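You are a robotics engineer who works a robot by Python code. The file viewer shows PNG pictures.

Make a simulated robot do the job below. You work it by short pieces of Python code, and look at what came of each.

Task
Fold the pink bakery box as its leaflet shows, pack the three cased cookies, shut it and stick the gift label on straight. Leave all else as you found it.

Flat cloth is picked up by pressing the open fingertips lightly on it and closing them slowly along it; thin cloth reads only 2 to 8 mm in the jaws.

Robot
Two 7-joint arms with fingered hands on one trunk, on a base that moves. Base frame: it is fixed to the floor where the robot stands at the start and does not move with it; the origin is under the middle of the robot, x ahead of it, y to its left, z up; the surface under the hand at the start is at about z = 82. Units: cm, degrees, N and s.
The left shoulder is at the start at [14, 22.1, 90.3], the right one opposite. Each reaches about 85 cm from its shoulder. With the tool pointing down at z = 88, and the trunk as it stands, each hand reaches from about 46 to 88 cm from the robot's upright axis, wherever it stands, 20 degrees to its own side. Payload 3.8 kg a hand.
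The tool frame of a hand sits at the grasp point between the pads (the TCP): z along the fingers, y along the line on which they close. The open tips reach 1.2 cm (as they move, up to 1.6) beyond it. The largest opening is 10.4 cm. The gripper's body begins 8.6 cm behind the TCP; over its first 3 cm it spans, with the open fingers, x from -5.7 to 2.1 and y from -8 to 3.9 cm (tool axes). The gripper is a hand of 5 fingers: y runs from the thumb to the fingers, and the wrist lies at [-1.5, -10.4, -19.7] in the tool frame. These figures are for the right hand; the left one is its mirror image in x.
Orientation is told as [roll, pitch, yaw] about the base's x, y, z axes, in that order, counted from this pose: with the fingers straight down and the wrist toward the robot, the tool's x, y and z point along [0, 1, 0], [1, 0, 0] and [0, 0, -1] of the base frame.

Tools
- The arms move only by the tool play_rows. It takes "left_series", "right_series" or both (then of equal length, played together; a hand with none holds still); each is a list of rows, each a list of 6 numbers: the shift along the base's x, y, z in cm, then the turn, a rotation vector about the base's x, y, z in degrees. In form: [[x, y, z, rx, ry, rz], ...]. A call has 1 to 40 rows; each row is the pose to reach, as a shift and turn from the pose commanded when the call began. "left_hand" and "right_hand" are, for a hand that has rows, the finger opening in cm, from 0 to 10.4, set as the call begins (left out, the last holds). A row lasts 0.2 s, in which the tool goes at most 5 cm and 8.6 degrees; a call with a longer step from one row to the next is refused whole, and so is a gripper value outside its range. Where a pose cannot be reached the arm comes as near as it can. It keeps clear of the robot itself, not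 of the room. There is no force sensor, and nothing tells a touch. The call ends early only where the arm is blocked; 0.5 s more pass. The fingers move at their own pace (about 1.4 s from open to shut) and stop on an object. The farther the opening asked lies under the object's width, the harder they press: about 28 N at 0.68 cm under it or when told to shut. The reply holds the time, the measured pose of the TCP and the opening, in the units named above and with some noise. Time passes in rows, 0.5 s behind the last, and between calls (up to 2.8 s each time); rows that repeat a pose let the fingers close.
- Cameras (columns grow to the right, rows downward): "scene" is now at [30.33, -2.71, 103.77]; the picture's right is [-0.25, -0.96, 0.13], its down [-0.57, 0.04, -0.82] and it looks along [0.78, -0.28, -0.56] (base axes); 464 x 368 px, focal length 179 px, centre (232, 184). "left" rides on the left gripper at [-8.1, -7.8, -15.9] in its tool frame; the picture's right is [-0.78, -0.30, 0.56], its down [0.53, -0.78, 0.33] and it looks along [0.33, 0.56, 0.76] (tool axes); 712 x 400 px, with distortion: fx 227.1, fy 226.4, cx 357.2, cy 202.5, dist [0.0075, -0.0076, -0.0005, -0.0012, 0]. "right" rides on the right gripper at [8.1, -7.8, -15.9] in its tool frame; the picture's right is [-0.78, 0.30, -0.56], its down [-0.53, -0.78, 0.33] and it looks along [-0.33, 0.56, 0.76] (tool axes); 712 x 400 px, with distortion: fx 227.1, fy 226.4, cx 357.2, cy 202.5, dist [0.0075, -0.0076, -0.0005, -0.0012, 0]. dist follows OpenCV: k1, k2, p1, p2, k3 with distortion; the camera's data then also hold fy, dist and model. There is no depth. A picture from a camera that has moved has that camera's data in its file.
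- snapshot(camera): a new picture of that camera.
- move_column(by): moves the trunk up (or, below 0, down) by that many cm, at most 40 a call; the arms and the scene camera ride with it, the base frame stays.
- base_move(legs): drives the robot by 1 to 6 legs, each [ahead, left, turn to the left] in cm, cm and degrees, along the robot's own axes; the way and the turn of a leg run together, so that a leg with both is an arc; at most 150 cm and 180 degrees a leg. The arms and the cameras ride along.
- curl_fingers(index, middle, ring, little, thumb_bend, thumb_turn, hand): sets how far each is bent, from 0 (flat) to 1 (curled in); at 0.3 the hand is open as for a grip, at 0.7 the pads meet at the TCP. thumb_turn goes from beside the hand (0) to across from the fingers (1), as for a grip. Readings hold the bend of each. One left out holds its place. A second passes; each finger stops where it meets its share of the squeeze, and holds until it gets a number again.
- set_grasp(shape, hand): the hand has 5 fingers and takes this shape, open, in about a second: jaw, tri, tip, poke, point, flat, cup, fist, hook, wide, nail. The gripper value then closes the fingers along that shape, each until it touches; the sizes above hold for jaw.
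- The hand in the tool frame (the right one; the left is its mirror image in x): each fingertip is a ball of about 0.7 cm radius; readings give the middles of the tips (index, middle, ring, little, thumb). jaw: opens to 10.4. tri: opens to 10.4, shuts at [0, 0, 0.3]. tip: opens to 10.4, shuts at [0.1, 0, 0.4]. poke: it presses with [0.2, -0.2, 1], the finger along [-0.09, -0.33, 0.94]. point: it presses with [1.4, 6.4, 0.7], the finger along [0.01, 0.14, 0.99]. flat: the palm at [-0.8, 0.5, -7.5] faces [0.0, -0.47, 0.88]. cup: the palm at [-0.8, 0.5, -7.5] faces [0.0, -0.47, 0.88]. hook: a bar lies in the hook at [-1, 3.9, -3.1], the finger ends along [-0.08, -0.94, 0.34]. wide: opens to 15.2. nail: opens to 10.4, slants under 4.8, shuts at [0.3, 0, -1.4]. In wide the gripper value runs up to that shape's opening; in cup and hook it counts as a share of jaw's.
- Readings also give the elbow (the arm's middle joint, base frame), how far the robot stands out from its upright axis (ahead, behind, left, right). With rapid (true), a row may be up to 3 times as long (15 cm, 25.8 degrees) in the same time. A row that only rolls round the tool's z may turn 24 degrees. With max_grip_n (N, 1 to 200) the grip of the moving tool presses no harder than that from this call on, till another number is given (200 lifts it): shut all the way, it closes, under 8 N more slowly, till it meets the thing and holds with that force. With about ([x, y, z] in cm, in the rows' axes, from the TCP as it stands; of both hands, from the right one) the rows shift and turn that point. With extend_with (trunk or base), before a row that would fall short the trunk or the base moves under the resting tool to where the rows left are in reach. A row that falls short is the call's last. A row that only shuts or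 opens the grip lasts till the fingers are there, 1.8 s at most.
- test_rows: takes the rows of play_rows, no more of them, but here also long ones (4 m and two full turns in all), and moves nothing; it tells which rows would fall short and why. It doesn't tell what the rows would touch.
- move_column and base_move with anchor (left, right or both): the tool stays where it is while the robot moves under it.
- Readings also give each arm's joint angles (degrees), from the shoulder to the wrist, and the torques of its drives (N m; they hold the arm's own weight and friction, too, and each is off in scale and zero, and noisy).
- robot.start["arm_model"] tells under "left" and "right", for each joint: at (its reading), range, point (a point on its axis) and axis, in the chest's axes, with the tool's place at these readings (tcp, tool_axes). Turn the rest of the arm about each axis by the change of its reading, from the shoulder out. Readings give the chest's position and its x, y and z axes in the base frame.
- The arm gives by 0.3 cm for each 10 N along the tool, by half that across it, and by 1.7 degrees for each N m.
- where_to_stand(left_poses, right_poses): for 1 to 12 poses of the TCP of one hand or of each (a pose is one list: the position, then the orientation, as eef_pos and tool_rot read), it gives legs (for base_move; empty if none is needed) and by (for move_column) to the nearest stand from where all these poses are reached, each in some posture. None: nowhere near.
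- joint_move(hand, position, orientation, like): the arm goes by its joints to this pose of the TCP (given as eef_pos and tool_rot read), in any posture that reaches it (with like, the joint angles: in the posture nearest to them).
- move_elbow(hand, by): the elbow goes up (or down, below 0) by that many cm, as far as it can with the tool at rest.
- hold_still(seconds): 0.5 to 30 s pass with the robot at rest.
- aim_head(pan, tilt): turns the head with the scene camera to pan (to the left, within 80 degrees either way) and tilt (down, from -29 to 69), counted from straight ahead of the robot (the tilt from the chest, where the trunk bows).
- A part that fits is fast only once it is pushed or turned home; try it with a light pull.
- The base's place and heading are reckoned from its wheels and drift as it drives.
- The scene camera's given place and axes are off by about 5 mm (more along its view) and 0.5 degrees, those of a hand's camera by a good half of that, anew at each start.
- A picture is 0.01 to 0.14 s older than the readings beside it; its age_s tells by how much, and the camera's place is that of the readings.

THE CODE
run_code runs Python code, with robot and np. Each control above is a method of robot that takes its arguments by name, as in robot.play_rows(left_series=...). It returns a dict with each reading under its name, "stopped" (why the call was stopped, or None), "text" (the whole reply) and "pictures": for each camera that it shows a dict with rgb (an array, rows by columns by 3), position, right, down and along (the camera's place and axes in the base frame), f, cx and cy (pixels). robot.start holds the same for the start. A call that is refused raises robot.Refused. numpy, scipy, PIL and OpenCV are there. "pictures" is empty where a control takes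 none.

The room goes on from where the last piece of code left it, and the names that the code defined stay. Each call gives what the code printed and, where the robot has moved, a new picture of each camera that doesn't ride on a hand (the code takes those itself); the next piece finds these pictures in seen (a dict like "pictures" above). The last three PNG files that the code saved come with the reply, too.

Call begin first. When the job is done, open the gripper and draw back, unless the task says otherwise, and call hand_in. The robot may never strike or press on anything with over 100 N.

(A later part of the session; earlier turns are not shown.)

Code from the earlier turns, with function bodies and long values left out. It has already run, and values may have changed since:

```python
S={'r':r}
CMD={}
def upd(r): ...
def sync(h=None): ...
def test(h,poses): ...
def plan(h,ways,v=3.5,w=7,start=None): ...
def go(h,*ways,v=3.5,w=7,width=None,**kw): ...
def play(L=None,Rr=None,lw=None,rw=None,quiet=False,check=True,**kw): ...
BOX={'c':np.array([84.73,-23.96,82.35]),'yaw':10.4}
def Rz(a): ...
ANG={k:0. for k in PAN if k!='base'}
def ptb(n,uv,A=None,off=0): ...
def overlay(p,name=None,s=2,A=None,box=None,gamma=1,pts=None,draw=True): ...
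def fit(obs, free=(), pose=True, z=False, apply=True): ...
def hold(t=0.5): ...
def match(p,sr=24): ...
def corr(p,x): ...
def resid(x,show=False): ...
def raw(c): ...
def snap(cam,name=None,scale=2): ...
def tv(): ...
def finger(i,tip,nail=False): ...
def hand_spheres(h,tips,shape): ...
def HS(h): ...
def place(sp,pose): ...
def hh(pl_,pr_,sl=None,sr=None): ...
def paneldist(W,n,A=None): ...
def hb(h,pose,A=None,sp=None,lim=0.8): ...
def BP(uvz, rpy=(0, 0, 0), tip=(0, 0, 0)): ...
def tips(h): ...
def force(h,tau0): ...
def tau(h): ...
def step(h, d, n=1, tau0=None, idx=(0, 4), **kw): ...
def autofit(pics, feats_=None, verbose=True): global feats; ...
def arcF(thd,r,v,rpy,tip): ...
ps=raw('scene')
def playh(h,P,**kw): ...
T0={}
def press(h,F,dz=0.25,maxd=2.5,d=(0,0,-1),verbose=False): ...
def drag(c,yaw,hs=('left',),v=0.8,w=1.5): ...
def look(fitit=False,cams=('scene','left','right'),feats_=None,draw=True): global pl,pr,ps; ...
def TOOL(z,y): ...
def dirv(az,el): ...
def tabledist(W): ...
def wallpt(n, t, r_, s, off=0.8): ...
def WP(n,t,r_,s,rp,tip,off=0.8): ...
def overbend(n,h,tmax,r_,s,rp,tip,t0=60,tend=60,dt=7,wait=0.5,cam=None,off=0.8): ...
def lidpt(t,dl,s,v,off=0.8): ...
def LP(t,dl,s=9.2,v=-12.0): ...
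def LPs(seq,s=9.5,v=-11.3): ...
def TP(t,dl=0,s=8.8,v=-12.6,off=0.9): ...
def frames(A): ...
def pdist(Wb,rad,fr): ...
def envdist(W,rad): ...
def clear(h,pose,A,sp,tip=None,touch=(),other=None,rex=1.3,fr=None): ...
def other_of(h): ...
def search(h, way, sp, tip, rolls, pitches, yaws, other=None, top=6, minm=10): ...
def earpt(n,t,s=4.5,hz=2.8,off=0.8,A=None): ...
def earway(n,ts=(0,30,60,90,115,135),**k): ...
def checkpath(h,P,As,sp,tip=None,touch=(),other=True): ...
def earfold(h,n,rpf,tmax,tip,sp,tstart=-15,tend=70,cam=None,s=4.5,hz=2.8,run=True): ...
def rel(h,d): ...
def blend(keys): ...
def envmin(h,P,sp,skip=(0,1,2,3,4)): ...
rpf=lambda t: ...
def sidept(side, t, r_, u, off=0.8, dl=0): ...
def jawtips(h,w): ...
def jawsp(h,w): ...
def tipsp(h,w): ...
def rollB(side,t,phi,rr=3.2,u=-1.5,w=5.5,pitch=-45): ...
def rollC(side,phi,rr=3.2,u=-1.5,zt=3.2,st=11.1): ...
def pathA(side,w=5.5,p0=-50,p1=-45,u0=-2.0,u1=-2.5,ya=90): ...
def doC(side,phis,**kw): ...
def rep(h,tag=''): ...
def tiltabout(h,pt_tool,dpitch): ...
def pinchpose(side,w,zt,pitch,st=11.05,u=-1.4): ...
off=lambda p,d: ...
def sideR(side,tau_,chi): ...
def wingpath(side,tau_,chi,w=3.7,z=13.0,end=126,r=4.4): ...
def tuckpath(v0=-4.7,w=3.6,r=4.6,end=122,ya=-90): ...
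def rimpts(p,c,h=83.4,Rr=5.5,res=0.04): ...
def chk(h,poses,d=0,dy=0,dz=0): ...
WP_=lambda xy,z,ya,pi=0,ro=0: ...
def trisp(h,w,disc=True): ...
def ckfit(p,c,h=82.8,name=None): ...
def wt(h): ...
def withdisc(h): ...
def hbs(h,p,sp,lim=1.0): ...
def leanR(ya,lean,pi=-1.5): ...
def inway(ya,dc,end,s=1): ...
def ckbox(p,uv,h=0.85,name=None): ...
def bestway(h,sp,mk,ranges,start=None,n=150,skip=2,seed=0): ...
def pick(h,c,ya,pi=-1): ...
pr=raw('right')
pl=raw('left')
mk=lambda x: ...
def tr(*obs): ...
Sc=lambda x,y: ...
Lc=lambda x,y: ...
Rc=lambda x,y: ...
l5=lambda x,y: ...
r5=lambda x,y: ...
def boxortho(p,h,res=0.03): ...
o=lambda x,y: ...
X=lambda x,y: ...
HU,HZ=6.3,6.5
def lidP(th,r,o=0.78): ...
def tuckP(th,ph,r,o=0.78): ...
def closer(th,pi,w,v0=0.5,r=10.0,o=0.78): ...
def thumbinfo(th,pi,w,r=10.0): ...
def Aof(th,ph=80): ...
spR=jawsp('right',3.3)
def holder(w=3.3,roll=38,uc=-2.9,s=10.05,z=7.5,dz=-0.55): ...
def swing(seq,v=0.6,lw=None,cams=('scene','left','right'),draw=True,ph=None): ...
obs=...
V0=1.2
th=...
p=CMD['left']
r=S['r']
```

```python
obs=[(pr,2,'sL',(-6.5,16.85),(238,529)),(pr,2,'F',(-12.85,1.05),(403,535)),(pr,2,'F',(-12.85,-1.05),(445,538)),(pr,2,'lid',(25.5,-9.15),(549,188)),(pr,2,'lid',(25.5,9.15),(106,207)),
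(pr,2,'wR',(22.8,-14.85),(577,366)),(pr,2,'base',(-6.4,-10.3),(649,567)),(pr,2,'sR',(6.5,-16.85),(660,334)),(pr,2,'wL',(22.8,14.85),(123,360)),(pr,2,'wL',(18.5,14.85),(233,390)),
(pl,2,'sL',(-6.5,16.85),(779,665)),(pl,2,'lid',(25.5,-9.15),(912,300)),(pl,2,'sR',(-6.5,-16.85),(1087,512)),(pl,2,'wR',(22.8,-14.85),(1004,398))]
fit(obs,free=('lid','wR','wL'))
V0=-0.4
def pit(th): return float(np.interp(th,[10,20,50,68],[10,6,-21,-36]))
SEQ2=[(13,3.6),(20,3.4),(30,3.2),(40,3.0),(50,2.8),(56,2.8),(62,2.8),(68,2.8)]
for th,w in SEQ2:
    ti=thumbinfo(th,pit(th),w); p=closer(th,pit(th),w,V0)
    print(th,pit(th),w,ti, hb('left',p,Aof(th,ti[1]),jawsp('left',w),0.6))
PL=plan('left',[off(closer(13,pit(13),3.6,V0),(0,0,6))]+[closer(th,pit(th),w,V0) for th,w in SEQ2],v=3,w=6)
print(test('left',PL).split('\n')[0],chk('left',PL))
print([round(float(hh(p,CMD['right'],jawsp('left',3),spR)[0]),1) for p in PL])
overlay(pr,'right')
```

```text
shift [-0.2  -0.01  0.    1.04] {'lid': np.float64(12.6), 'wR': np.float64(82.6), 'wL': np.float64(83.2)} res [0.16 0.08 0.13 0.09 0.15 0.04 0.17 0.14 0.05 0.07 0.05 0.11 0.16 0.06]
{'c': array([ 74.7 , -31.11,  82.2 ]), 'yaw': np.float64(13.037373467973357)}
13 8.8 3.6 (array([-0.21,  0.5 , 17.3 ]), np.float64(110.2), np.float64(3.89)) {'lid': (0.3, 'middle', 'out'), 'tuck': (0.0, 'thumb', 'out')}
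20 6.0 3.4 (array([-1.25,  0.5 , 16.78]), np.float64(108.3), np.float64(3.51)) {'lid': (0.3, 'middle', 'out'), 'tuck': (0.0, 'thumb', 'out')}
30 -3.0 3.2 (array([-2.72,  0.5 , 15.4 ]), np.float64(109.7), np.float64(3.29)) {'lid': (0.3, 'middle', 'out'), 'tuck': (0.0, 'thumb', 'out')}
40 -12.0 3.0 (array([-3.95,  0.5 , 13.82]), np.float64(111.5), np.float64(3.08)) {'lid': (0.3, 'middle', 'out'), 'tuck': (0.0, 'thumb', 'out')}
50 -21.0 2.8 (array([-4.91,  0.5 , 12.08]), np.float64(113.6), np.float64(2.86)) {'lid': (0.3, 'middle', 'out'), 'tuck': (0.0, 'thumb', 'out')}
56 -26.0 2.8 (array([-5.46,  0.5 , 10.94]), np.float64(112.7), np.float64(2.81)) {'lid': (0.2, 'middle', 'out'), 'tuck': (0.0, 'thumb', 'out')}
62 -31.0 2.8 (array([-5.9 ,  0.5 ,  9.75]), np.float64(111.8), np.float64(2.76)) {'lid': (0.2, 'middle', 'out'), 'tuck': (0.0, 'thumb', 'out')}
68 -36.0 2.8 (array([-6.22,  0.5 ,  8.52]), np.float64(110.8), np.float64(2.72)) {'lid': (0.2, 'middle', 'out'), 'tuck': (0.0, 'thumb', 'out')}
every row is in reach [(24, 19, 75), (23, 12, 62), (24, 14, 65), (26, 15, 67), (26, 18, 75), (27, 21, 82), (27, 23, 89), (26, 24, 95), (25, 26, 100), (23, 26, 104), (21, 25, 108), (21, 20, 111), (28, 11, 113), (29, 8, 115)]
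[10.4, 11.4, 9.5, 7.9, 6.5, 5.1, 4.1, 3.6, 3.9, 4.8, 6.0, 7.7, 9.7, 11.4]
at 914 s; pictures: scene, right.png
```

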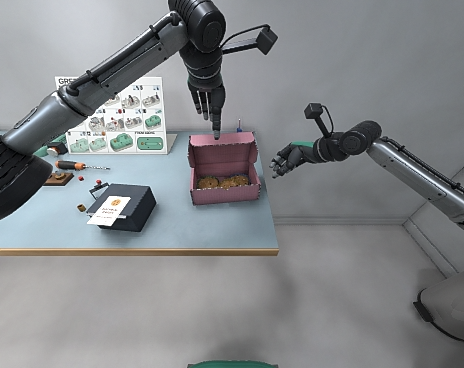

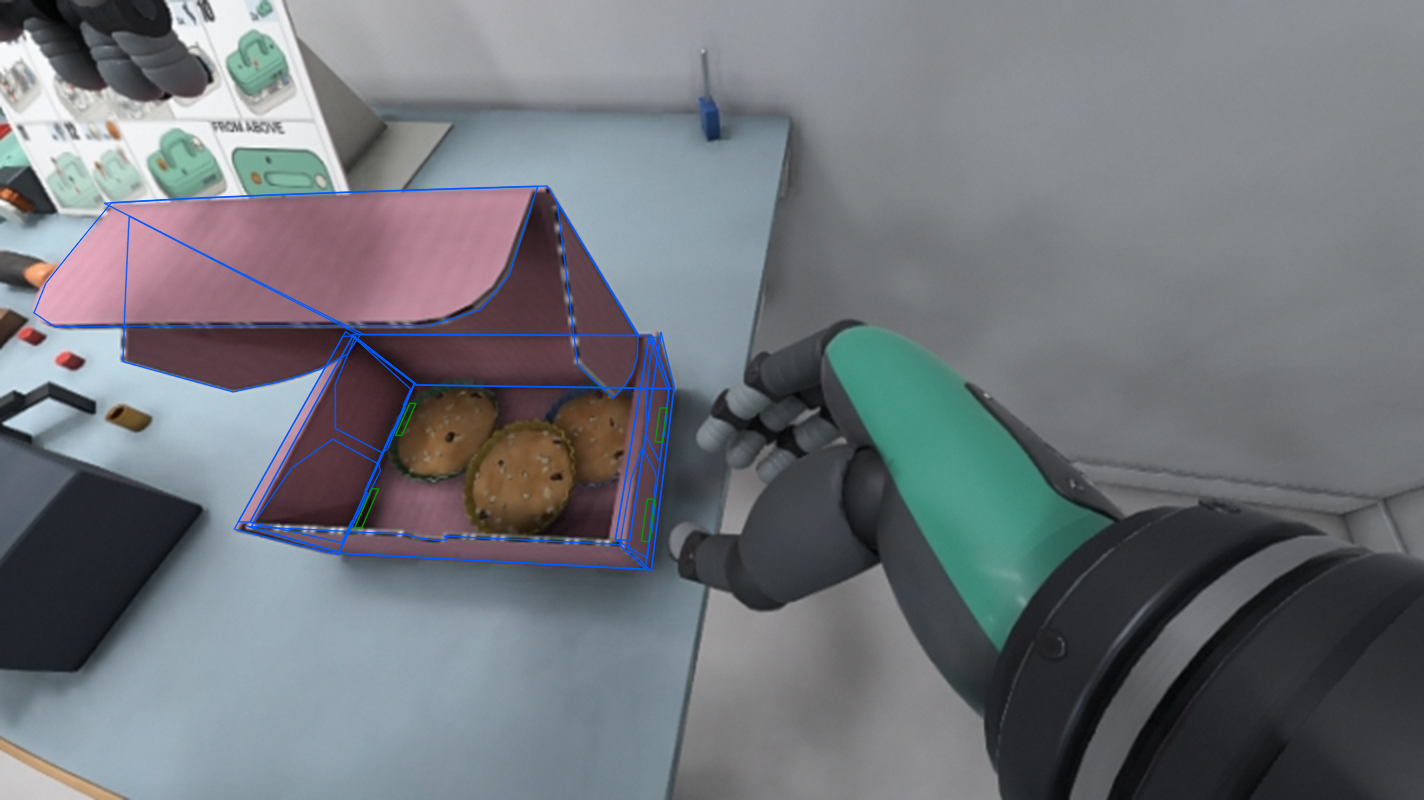

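```python
go('right',off(CMD['right'],(0,-2,0)),v=1.5,quiet=True)
W=3.0
c1=closer(12.6,10,W,V0,r=15.5,o=1.0)
go('left',c1,v=1.5,w=4,width=W,quiet=True); hold(0.5); T0['left']=tau('left'); rep('left')
for r_ in (13,12,11.2,10.5):
    go('left',closer(13,10,W,V0,r=r_,o=0.9),v=0.5,quiet=True); rep('left')
look(draw=True)
```

```text
w 2.83 idx [ 3.41 -0.89 21.82] mid [ 3.52  0.79 21.8 ] ring [ 3.71  2.39 22.09] th [-0.77 -0.28 22.73] F [0. 0. 0.]
 w 2.88 idx [ 4.18 -1.05 19.3 ] mid [ 4.17  0.68 19.35] ring [ 4.35  2.28 19.64] th [-0.12 -0.38 20.28] F [ 0.2 -0.3 -0.9]
 w 2.88 idx [ 4.34 -0.75 18.3 ] mid [ 4.33  0.98 18.35] ring [ 4.51  2.58 18.64] th [-0.09 -0.09 19.21] F [-0.8  0.2  0.9]
 w 2.89 idx [ 4.38 -0.9  17.78] mid [ 4.36  0.83 17.83] ring [ 4.55  2.43 18.12] th [-0.07 -0.31 18.72] F [-0.7 -0.3  1.3]
 w 2.97 idx [ 4.58 -1.01 17.01] mid [ 4.56  0.72 17.06] ring [ 4.75  2.32 17.35] th [ 0.07 -0.29 17.98] F [-1.4  0.9  2.3]
at 921 s; pictures: scene, scene.png, left.png, right.png
```

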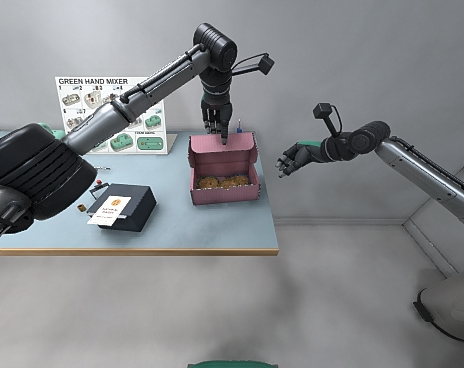

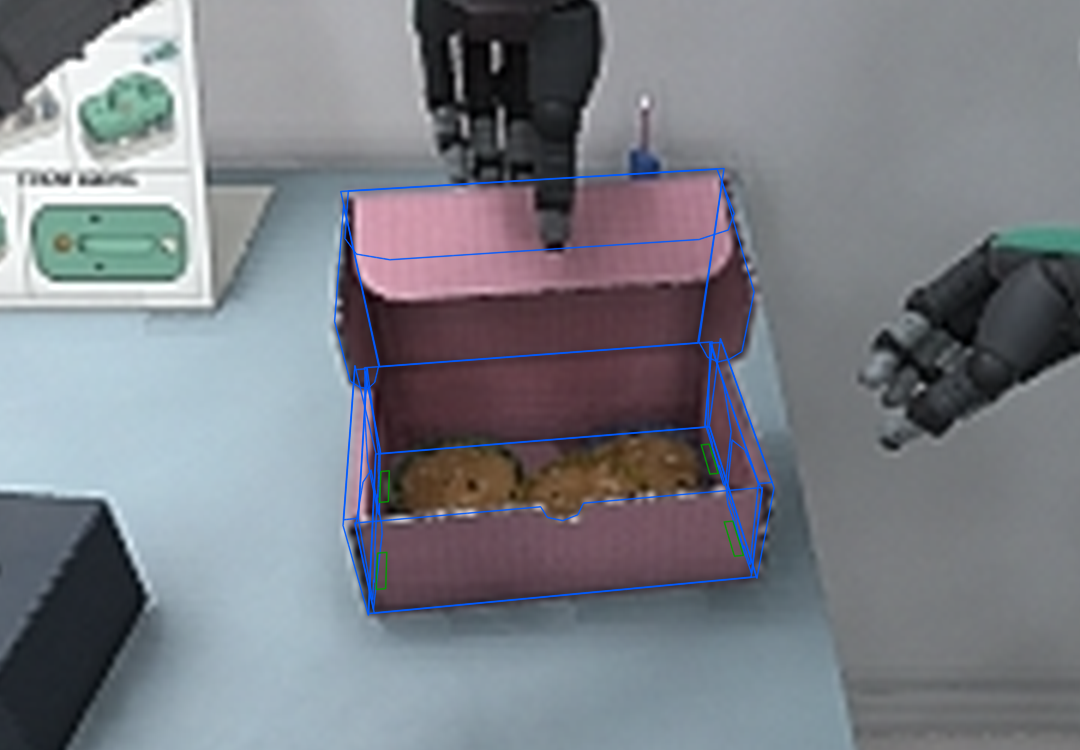

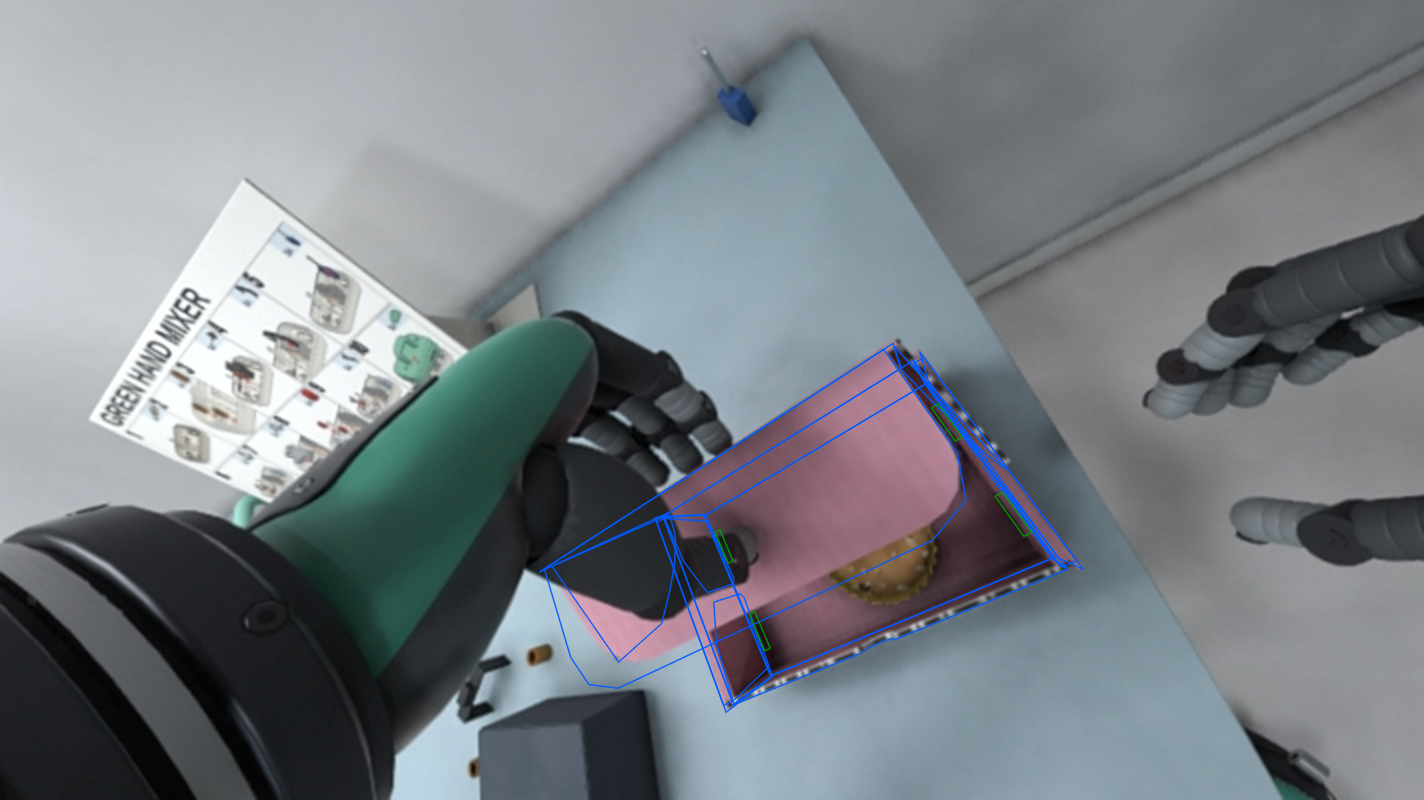

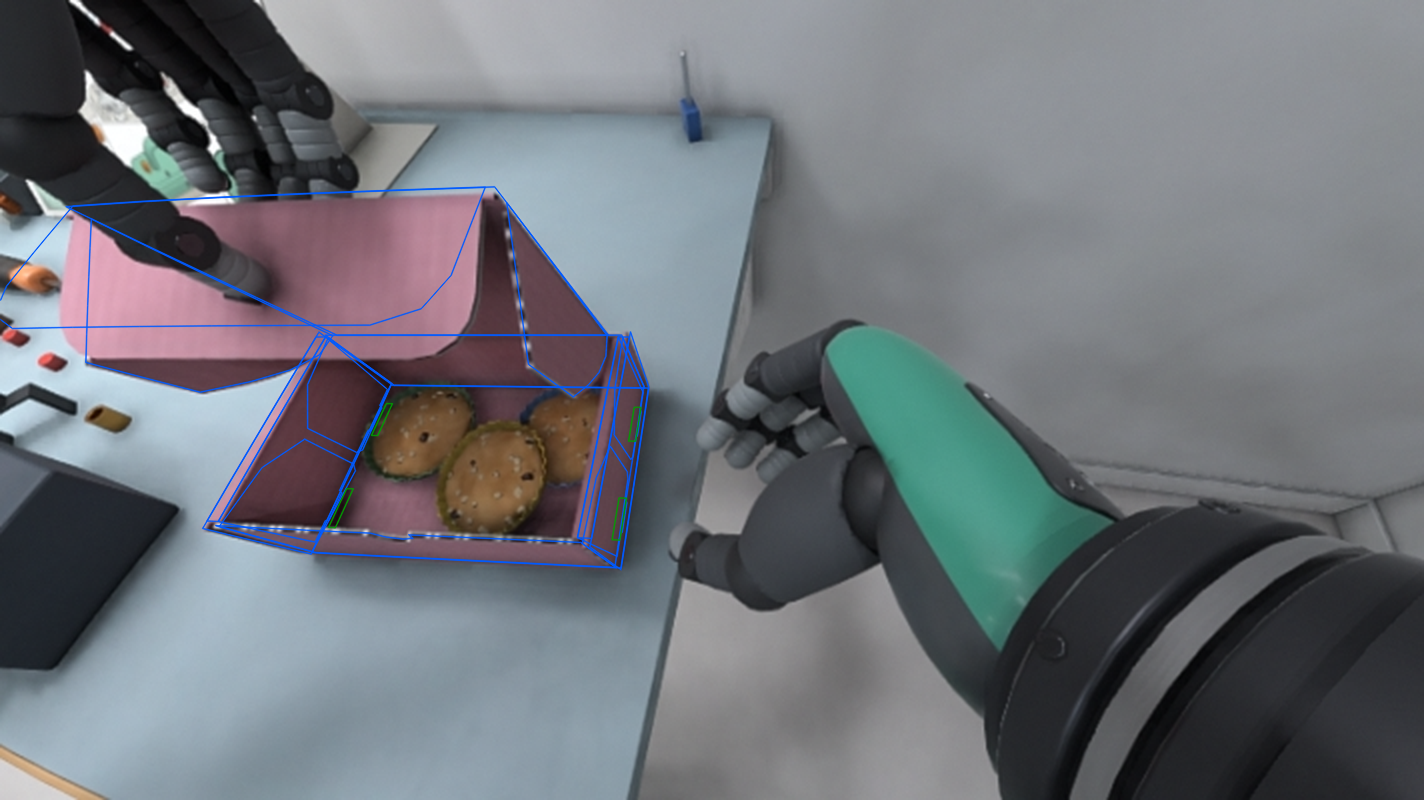

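```python
def arc(ths,r=10.0,lim=12,o=0.78):
    for th in ths:
        go('left',closer(th,pit(th),W,V0,r=r,o=o),v=0.4,w=2.5,quiet=True); print(th,end=''); rep('left')
        ANG['lid']=th; ANG['tuck']=thumbinfo(th,pit(th),W,r)[1]
        if np.linalg.norm(force('left',T0['left']))>lim: print('force limit'); break
arc([16,20,24,28,32])
look(draw=True)
```

```text
16 w 2.97 idx [ 4.13 -0.9  16.45] mid [ 4.11  0.83 16.51] ring [ 4.29  2.42 16.81] th [-0.29 -0.28 17.19] F [-1.2  0.4  3.1]
20 w 2.92 idx [ 3.41 -0.95 16.31] mid [ 3.39  0.78 16.36] ring [ 3.56  2.38 16.66] th [-1.03 -0.33 16.91] F [-0.8 -0.6  2.3]
24 w 2.99 idx [ 2.71 -1.03 16.  ] mid [ 2.91  0.65 16.05] ring [ 2.83  2.3  16.37] th [-1.76 -0.41 16.32] F [-1.7  0.6  3. ]
28 w 3.16 idx [ 2.2  -0.97 15.95] mid [ 2.26  0.76 15.96] ring [ 2.    2.54 16.38] th [-2.14 -0.31 16.06] F [0.3 0.  5.2]
32 w 2.83 idx [ 1.53 -0.91 15.57] mid [ 1.51  0.69 15.48] ring [ 1.33  2.51 15.87] th [-2.71 -0.33 15.32] F [-1.1 -0.9  3.8]
at 925 s; pictures: scene, scene.png, left.png, right.png
```

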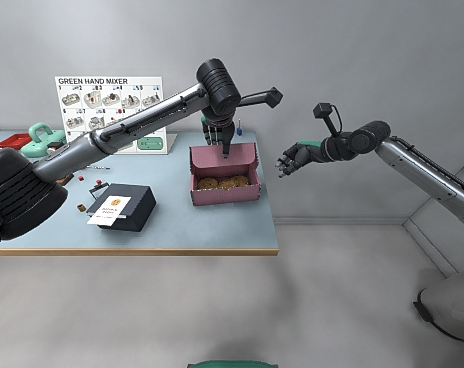

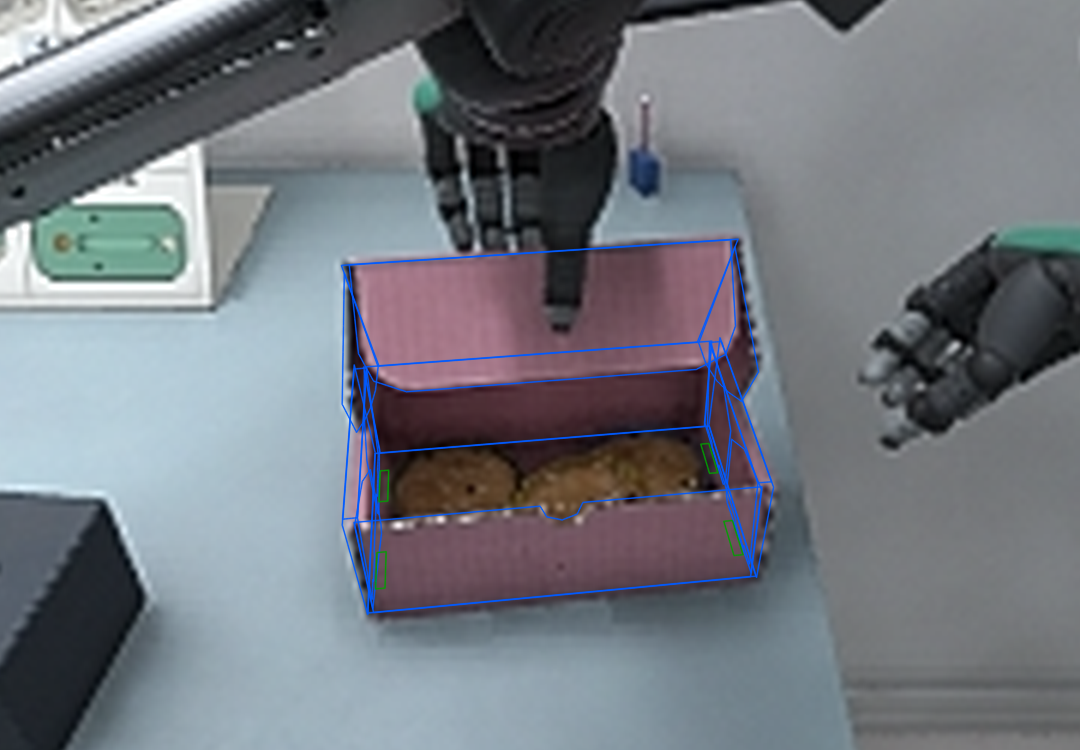

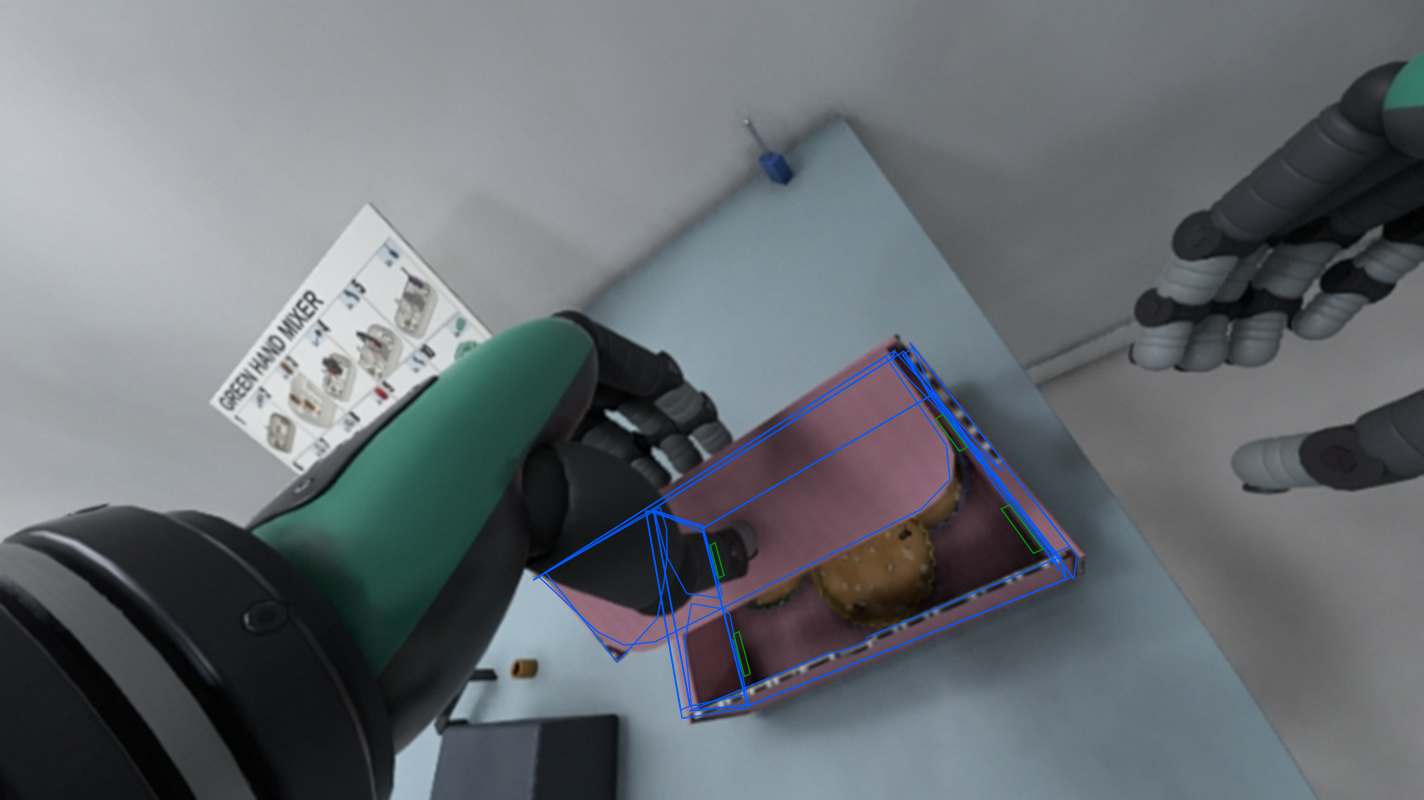

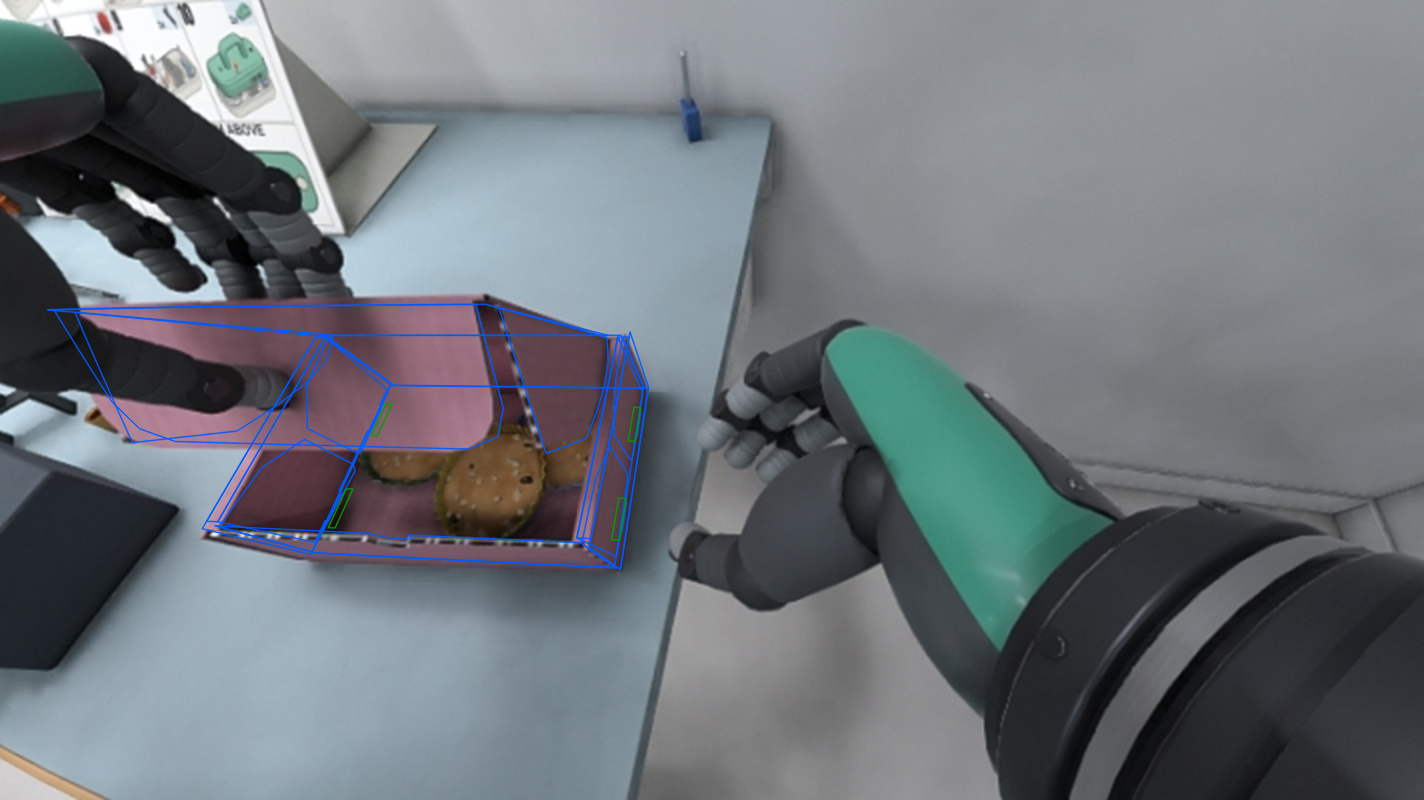

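```python
BOX['c']=BOX['c']+Rz(BOX['yaw'])@np.array([-0.3,0,0]); BOX['yaw']+=0.5
arc([34,37,40,43,46])
look(draw=False)
overlay(pr,'r0',s=7,box=(220,130,340,300),draw=False,gamma=0.7)
```

```text
34 w 3.02 idx [ 1.45 -0.89 15.51] mid [ 1.41  0.93 15.49] ring [ 1.11  2.54 15.8 ] th [-3.16 -0.19 15.06] F [-0.1 -0.6  6.3]
37 w 2.83 idx [ 0.51 -0.79 15.14] mid [ 0.65  0.88 15.05] ring [ 0.38  2.53 15.42] th [-3.72 -0.21 14.51] F [-2.3 -0.3  4.3]
40 w 2.99 idx [ 0.16 -0.9  14.98] mid [ 0.3   0.77 14.91] ring [-0.09  2.42 15.15] th [-4.19 -0.36 14.04] F [-3.3  0.2  4.4]
43 w 2.94 idx [-0.38 -0.94 14.43] mid [-0.24  0.73 14.36] ring [-0.64  2.38 14.59] th [-4.69 -0.4  13.31] F [-3.9  0.1  4.1]
46 w 2.94 idx [-0.57 -0.82 14.13] mid [-0.42  0.85 14.07] ring [-0.83  2.5  14.28] th [-4.82 -0.27 12.8 ] F [-3.6 -1.2  3.7]
at 930 s; pictures: scene, left.png, right.png, r0.png
```

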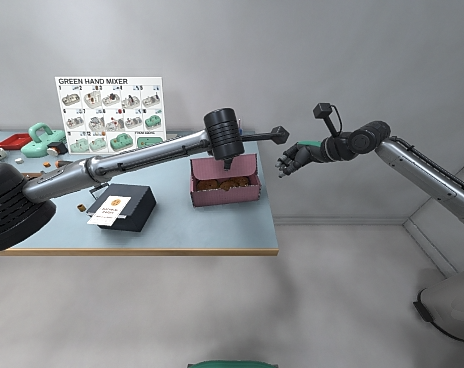

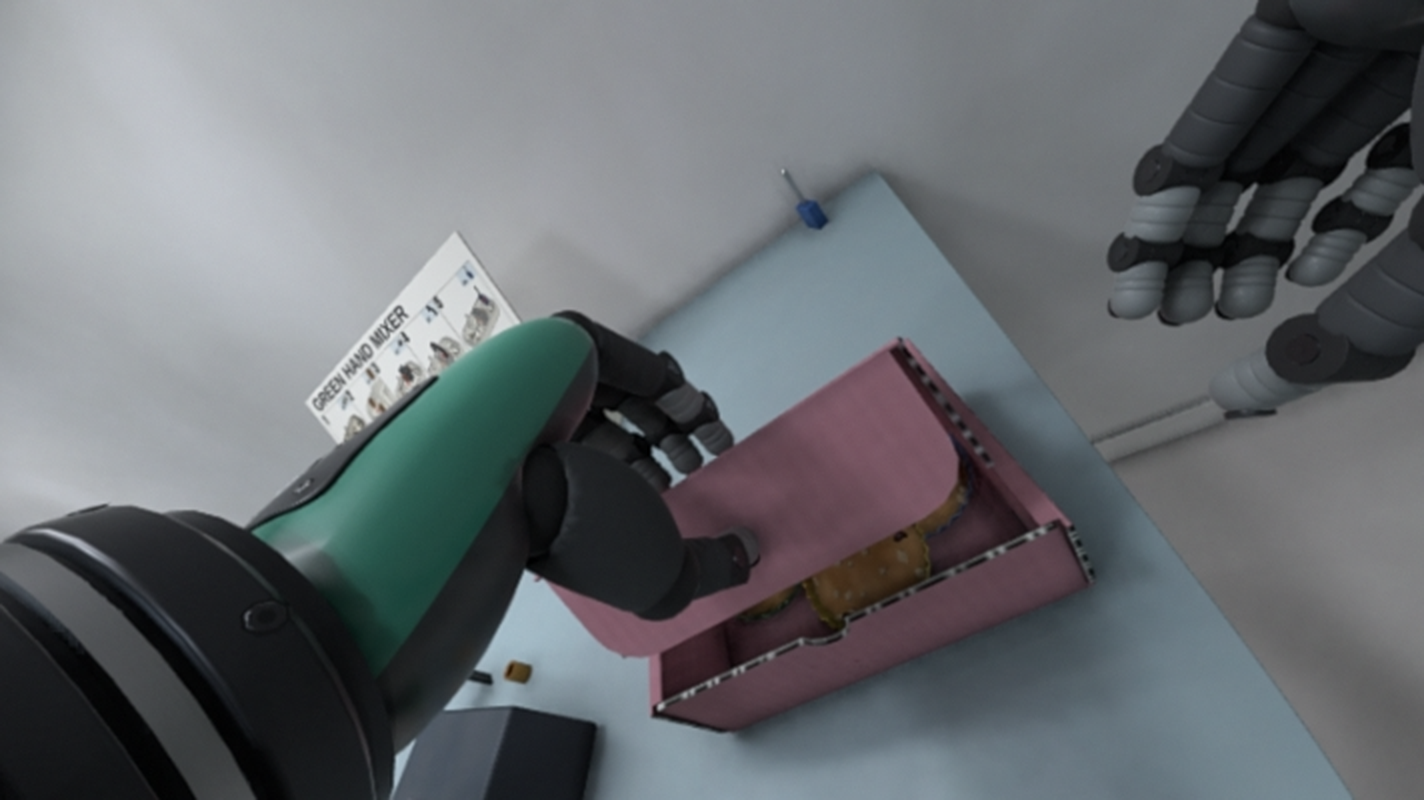

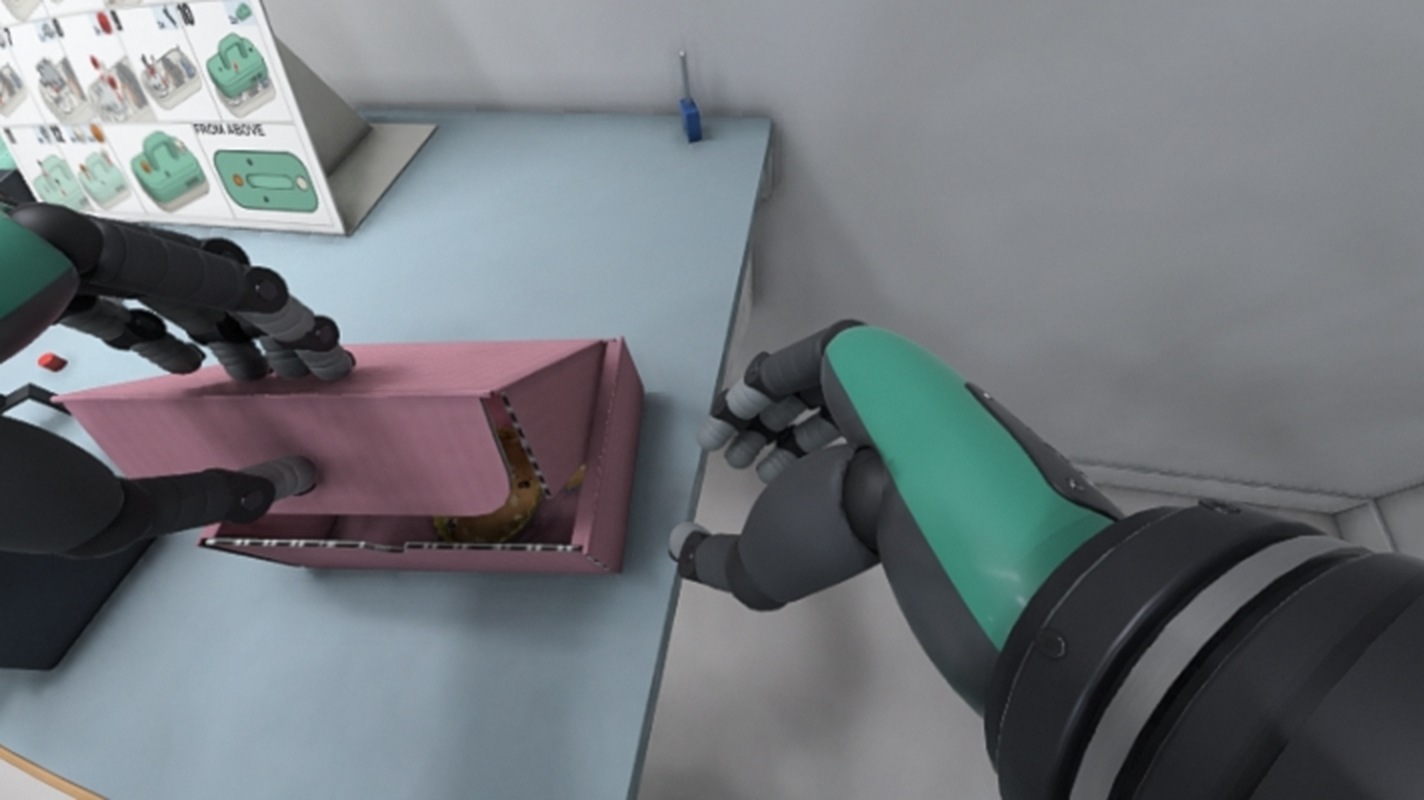

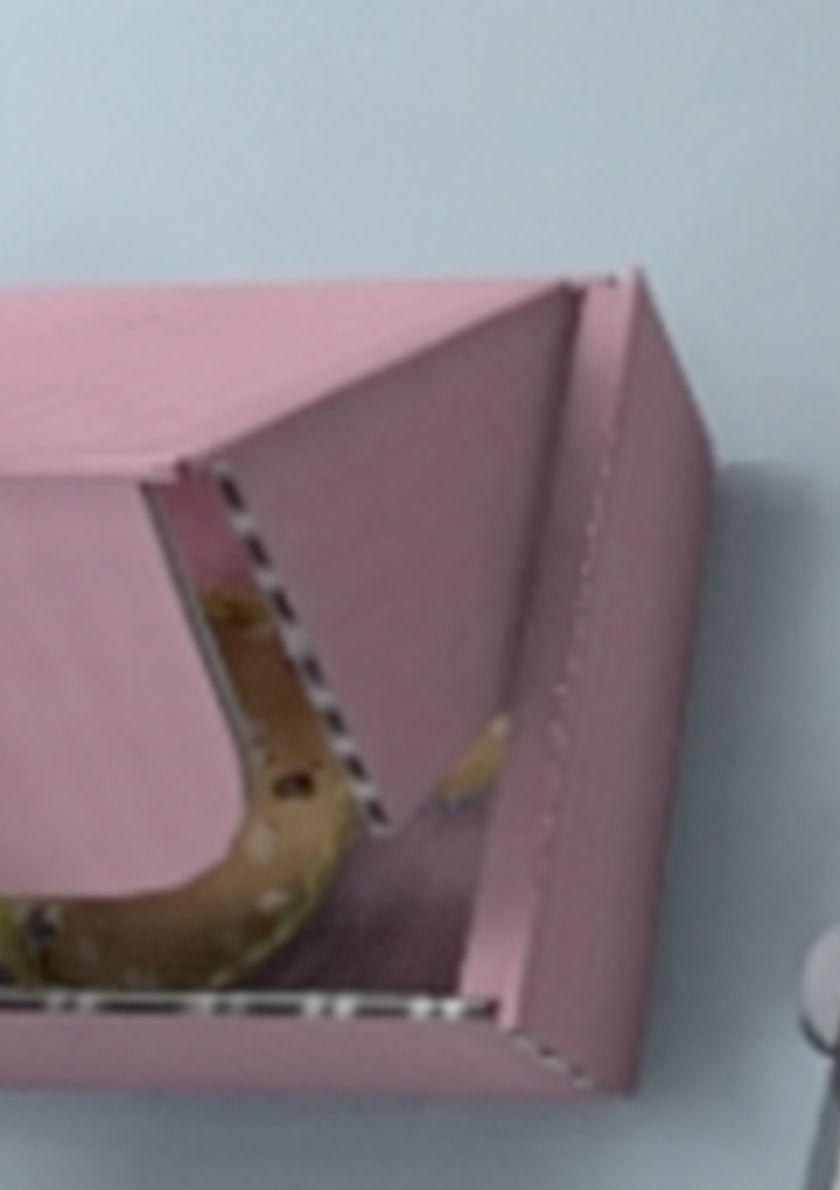

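```python
obs=[(pr,2,'sL',(-6.5,16.85),(200,545)),(pr,2,'F',(-12.85,1.05),(362,545)),(pr,2,'F',(-12.85,-1.05),(405,547)),(pr,2,'lid',(25.5,-9.15),(493,393)),(pr,2,'lid',(25.5,9.15),(51,398)),
(pr,2,'wR',(22.8,-14.85),(549,497)),(pr,2,'base',(-6.4,-10.3),(621,573)),(pr,2,'sR',(6.5,-16.85),(622,337)),(pr,2,'tuck',(31.4,-6.8),(468,515)),(pr,2,'tuck',(29.5,-8.8),(510,482)),
(pl,2,'sL',(-6.5,16.85),(652,716)),(pl,2,'lid',(25.5,-9.15),(900,339)),(pl,2,'sR',(-6.5,-16.85),(1070,525)),(pl,2,'base',(-6.4,-10.3),(1092,582)),(pl,2,'base',(-6.4,10.3),(724,732))]
fit(obs,free=('lid','wR','tuck'))
ANG['wL']=ANG['wR']
def tipr():
    T=ptb('tuck',(31.4,0))[0]; return T.round(2), round(np.hypot(T[0]-HU,T[2]-HZ),2)
print(tipr()); rep('left')
overlay(pr,'right');overlay(pl,'left')
overlay(ps,'scene',s=12,box=(180,135,270,215),gamma=0.7,draw=False)
```

```text
shift [-0.24  0.03 -0.    1.04] {'lid': np.float64(44.7), 'wR': np.float64(88.5), 'tuck': np.float64(101.0)} res [0.23 0.16 0.11 0.14 0.08 0.08 0.07 0.21 0.3  0.03 0.27 0.19 0.08 0.13
 0.28]
{'c': array([ 74.17, -31.15,  82.2 ]), 'yaw': np.float64(14.57793685780538)}
(array([-5.97,  0.  , 10.38]), np.float64(12.87))
 w 2.94 idx [-0.37 -0.9  14.13] mid [-0.19  0.76 14.07] ring [-0.56  2.42 14.28] th [-4.6  -0.28 12.8 ] F [-3.6 -1.1  3.7]
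at 930 s; pictures: right.png, left.png, scene.png
```

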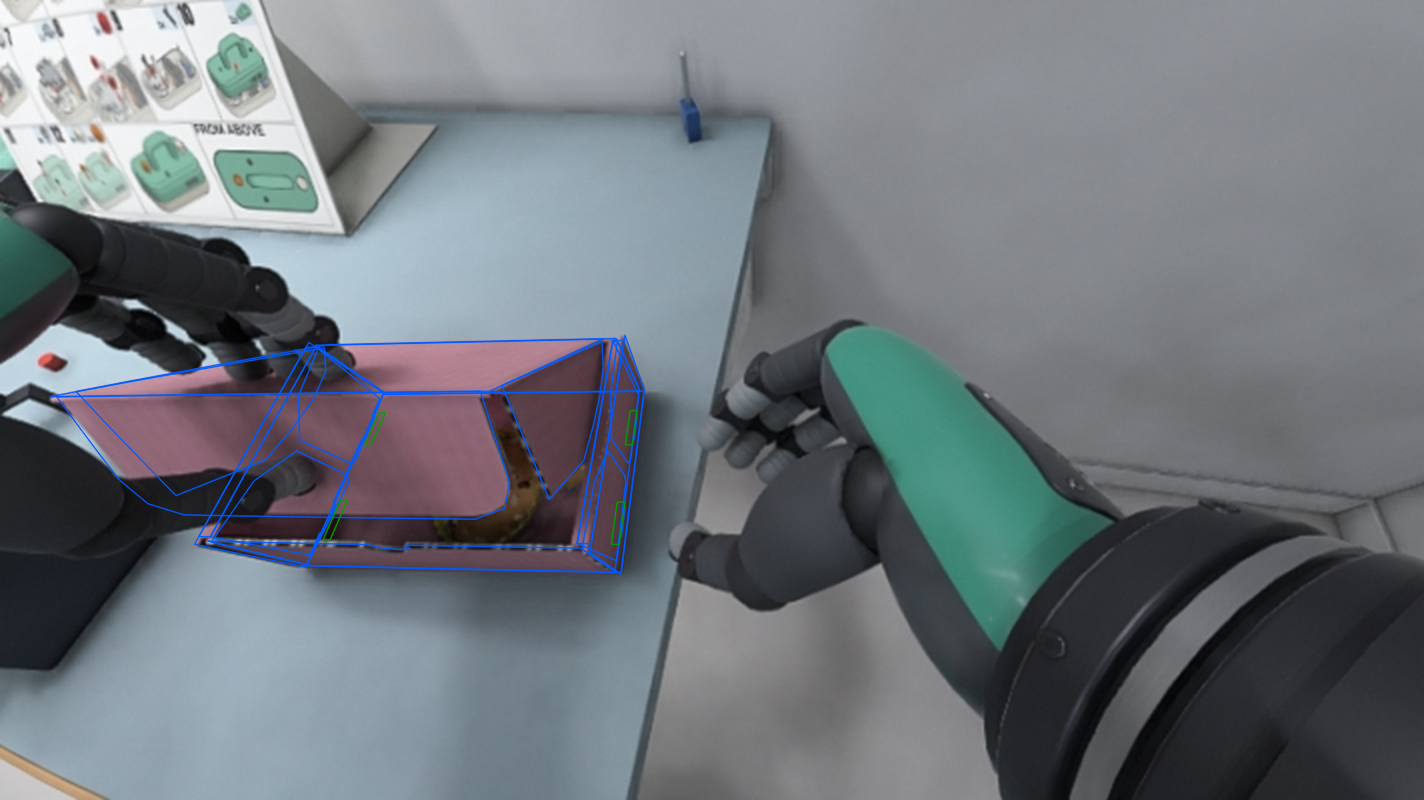

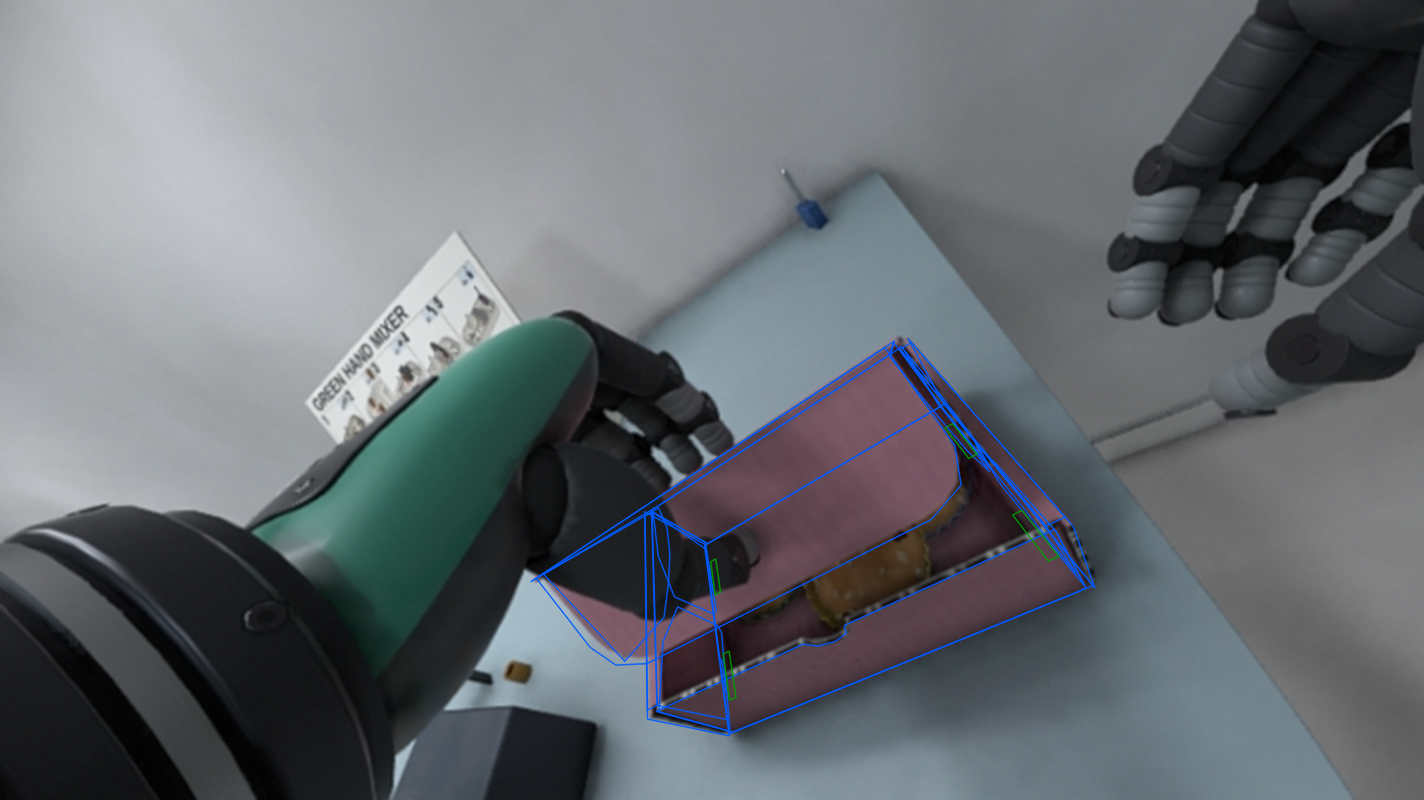

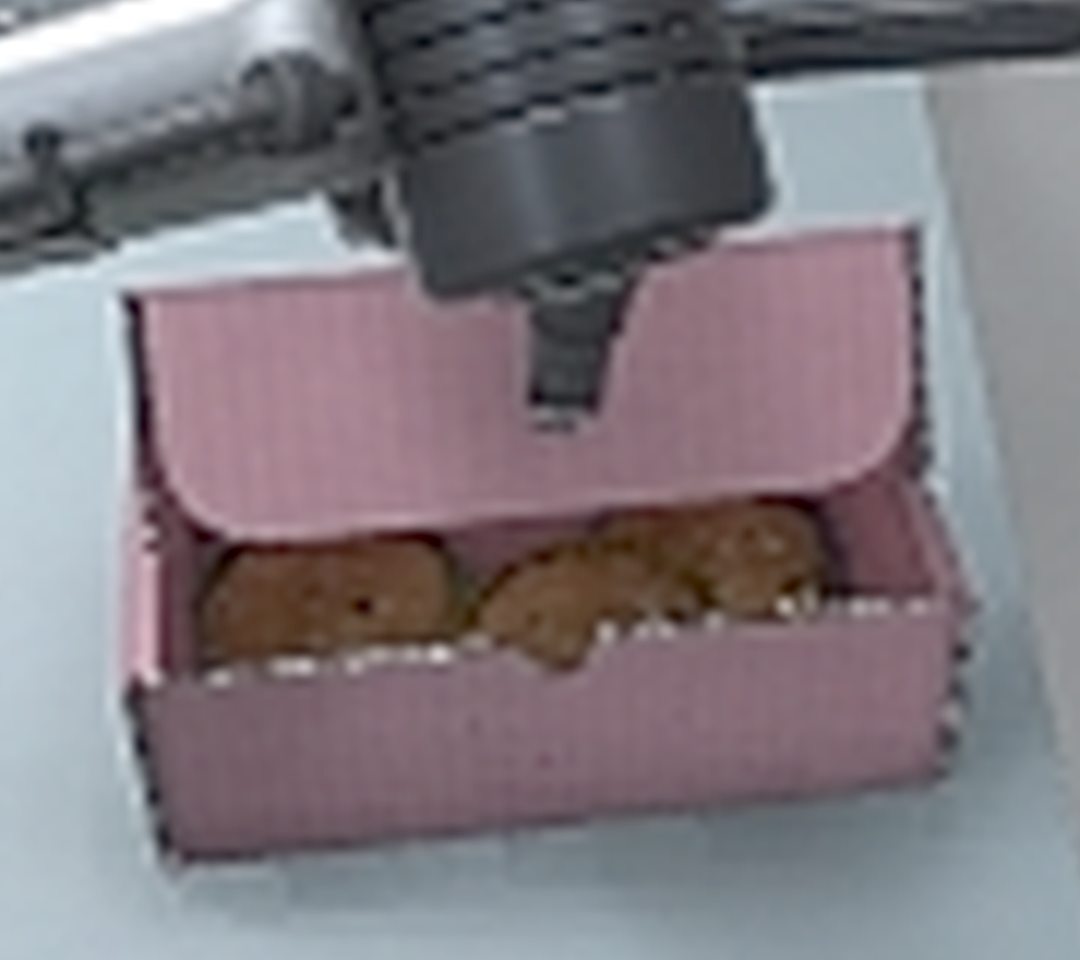

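```python
W=2.1
P=plan('left',[closer(47,pit(47),W,V0,r=9.95)],v=0.15,w=1)
play(L=P+[P[-1]]*2,lw=W,quiet=True); rep('left')
arc([50,53],r=9.9)
ANG['lid']=51.5; ANG['tuck']=112
look(draw=True)
```

```text
w 2.99 idx [-0.39 -1.06 14.01] mid [-0.35  0.72 14.03] ring [-0.6   2.35 14.24] th [-4.39 -0.44 12.85] F [-3.7 -0.1  3.6]
50 w 2.97 idx [-0.81 -1.07 13.75] mid [-0.78  0.71 13.77] ring [-1.11  2.27 14.1 ] th [-4.75 -0.45 12.39] F [-4.   0.2  3.8]
53 w 2.96 idx [-0.99 -0.99 13.48] mid [-1.01  0.78 13.49] ring [-1.35  2.34 13.81] th [-4.92 -0.36 11.94] F [-3.6 -0.5  3.6]
at 932 s; pictures: scene, scene.png, left.png, right.png
```

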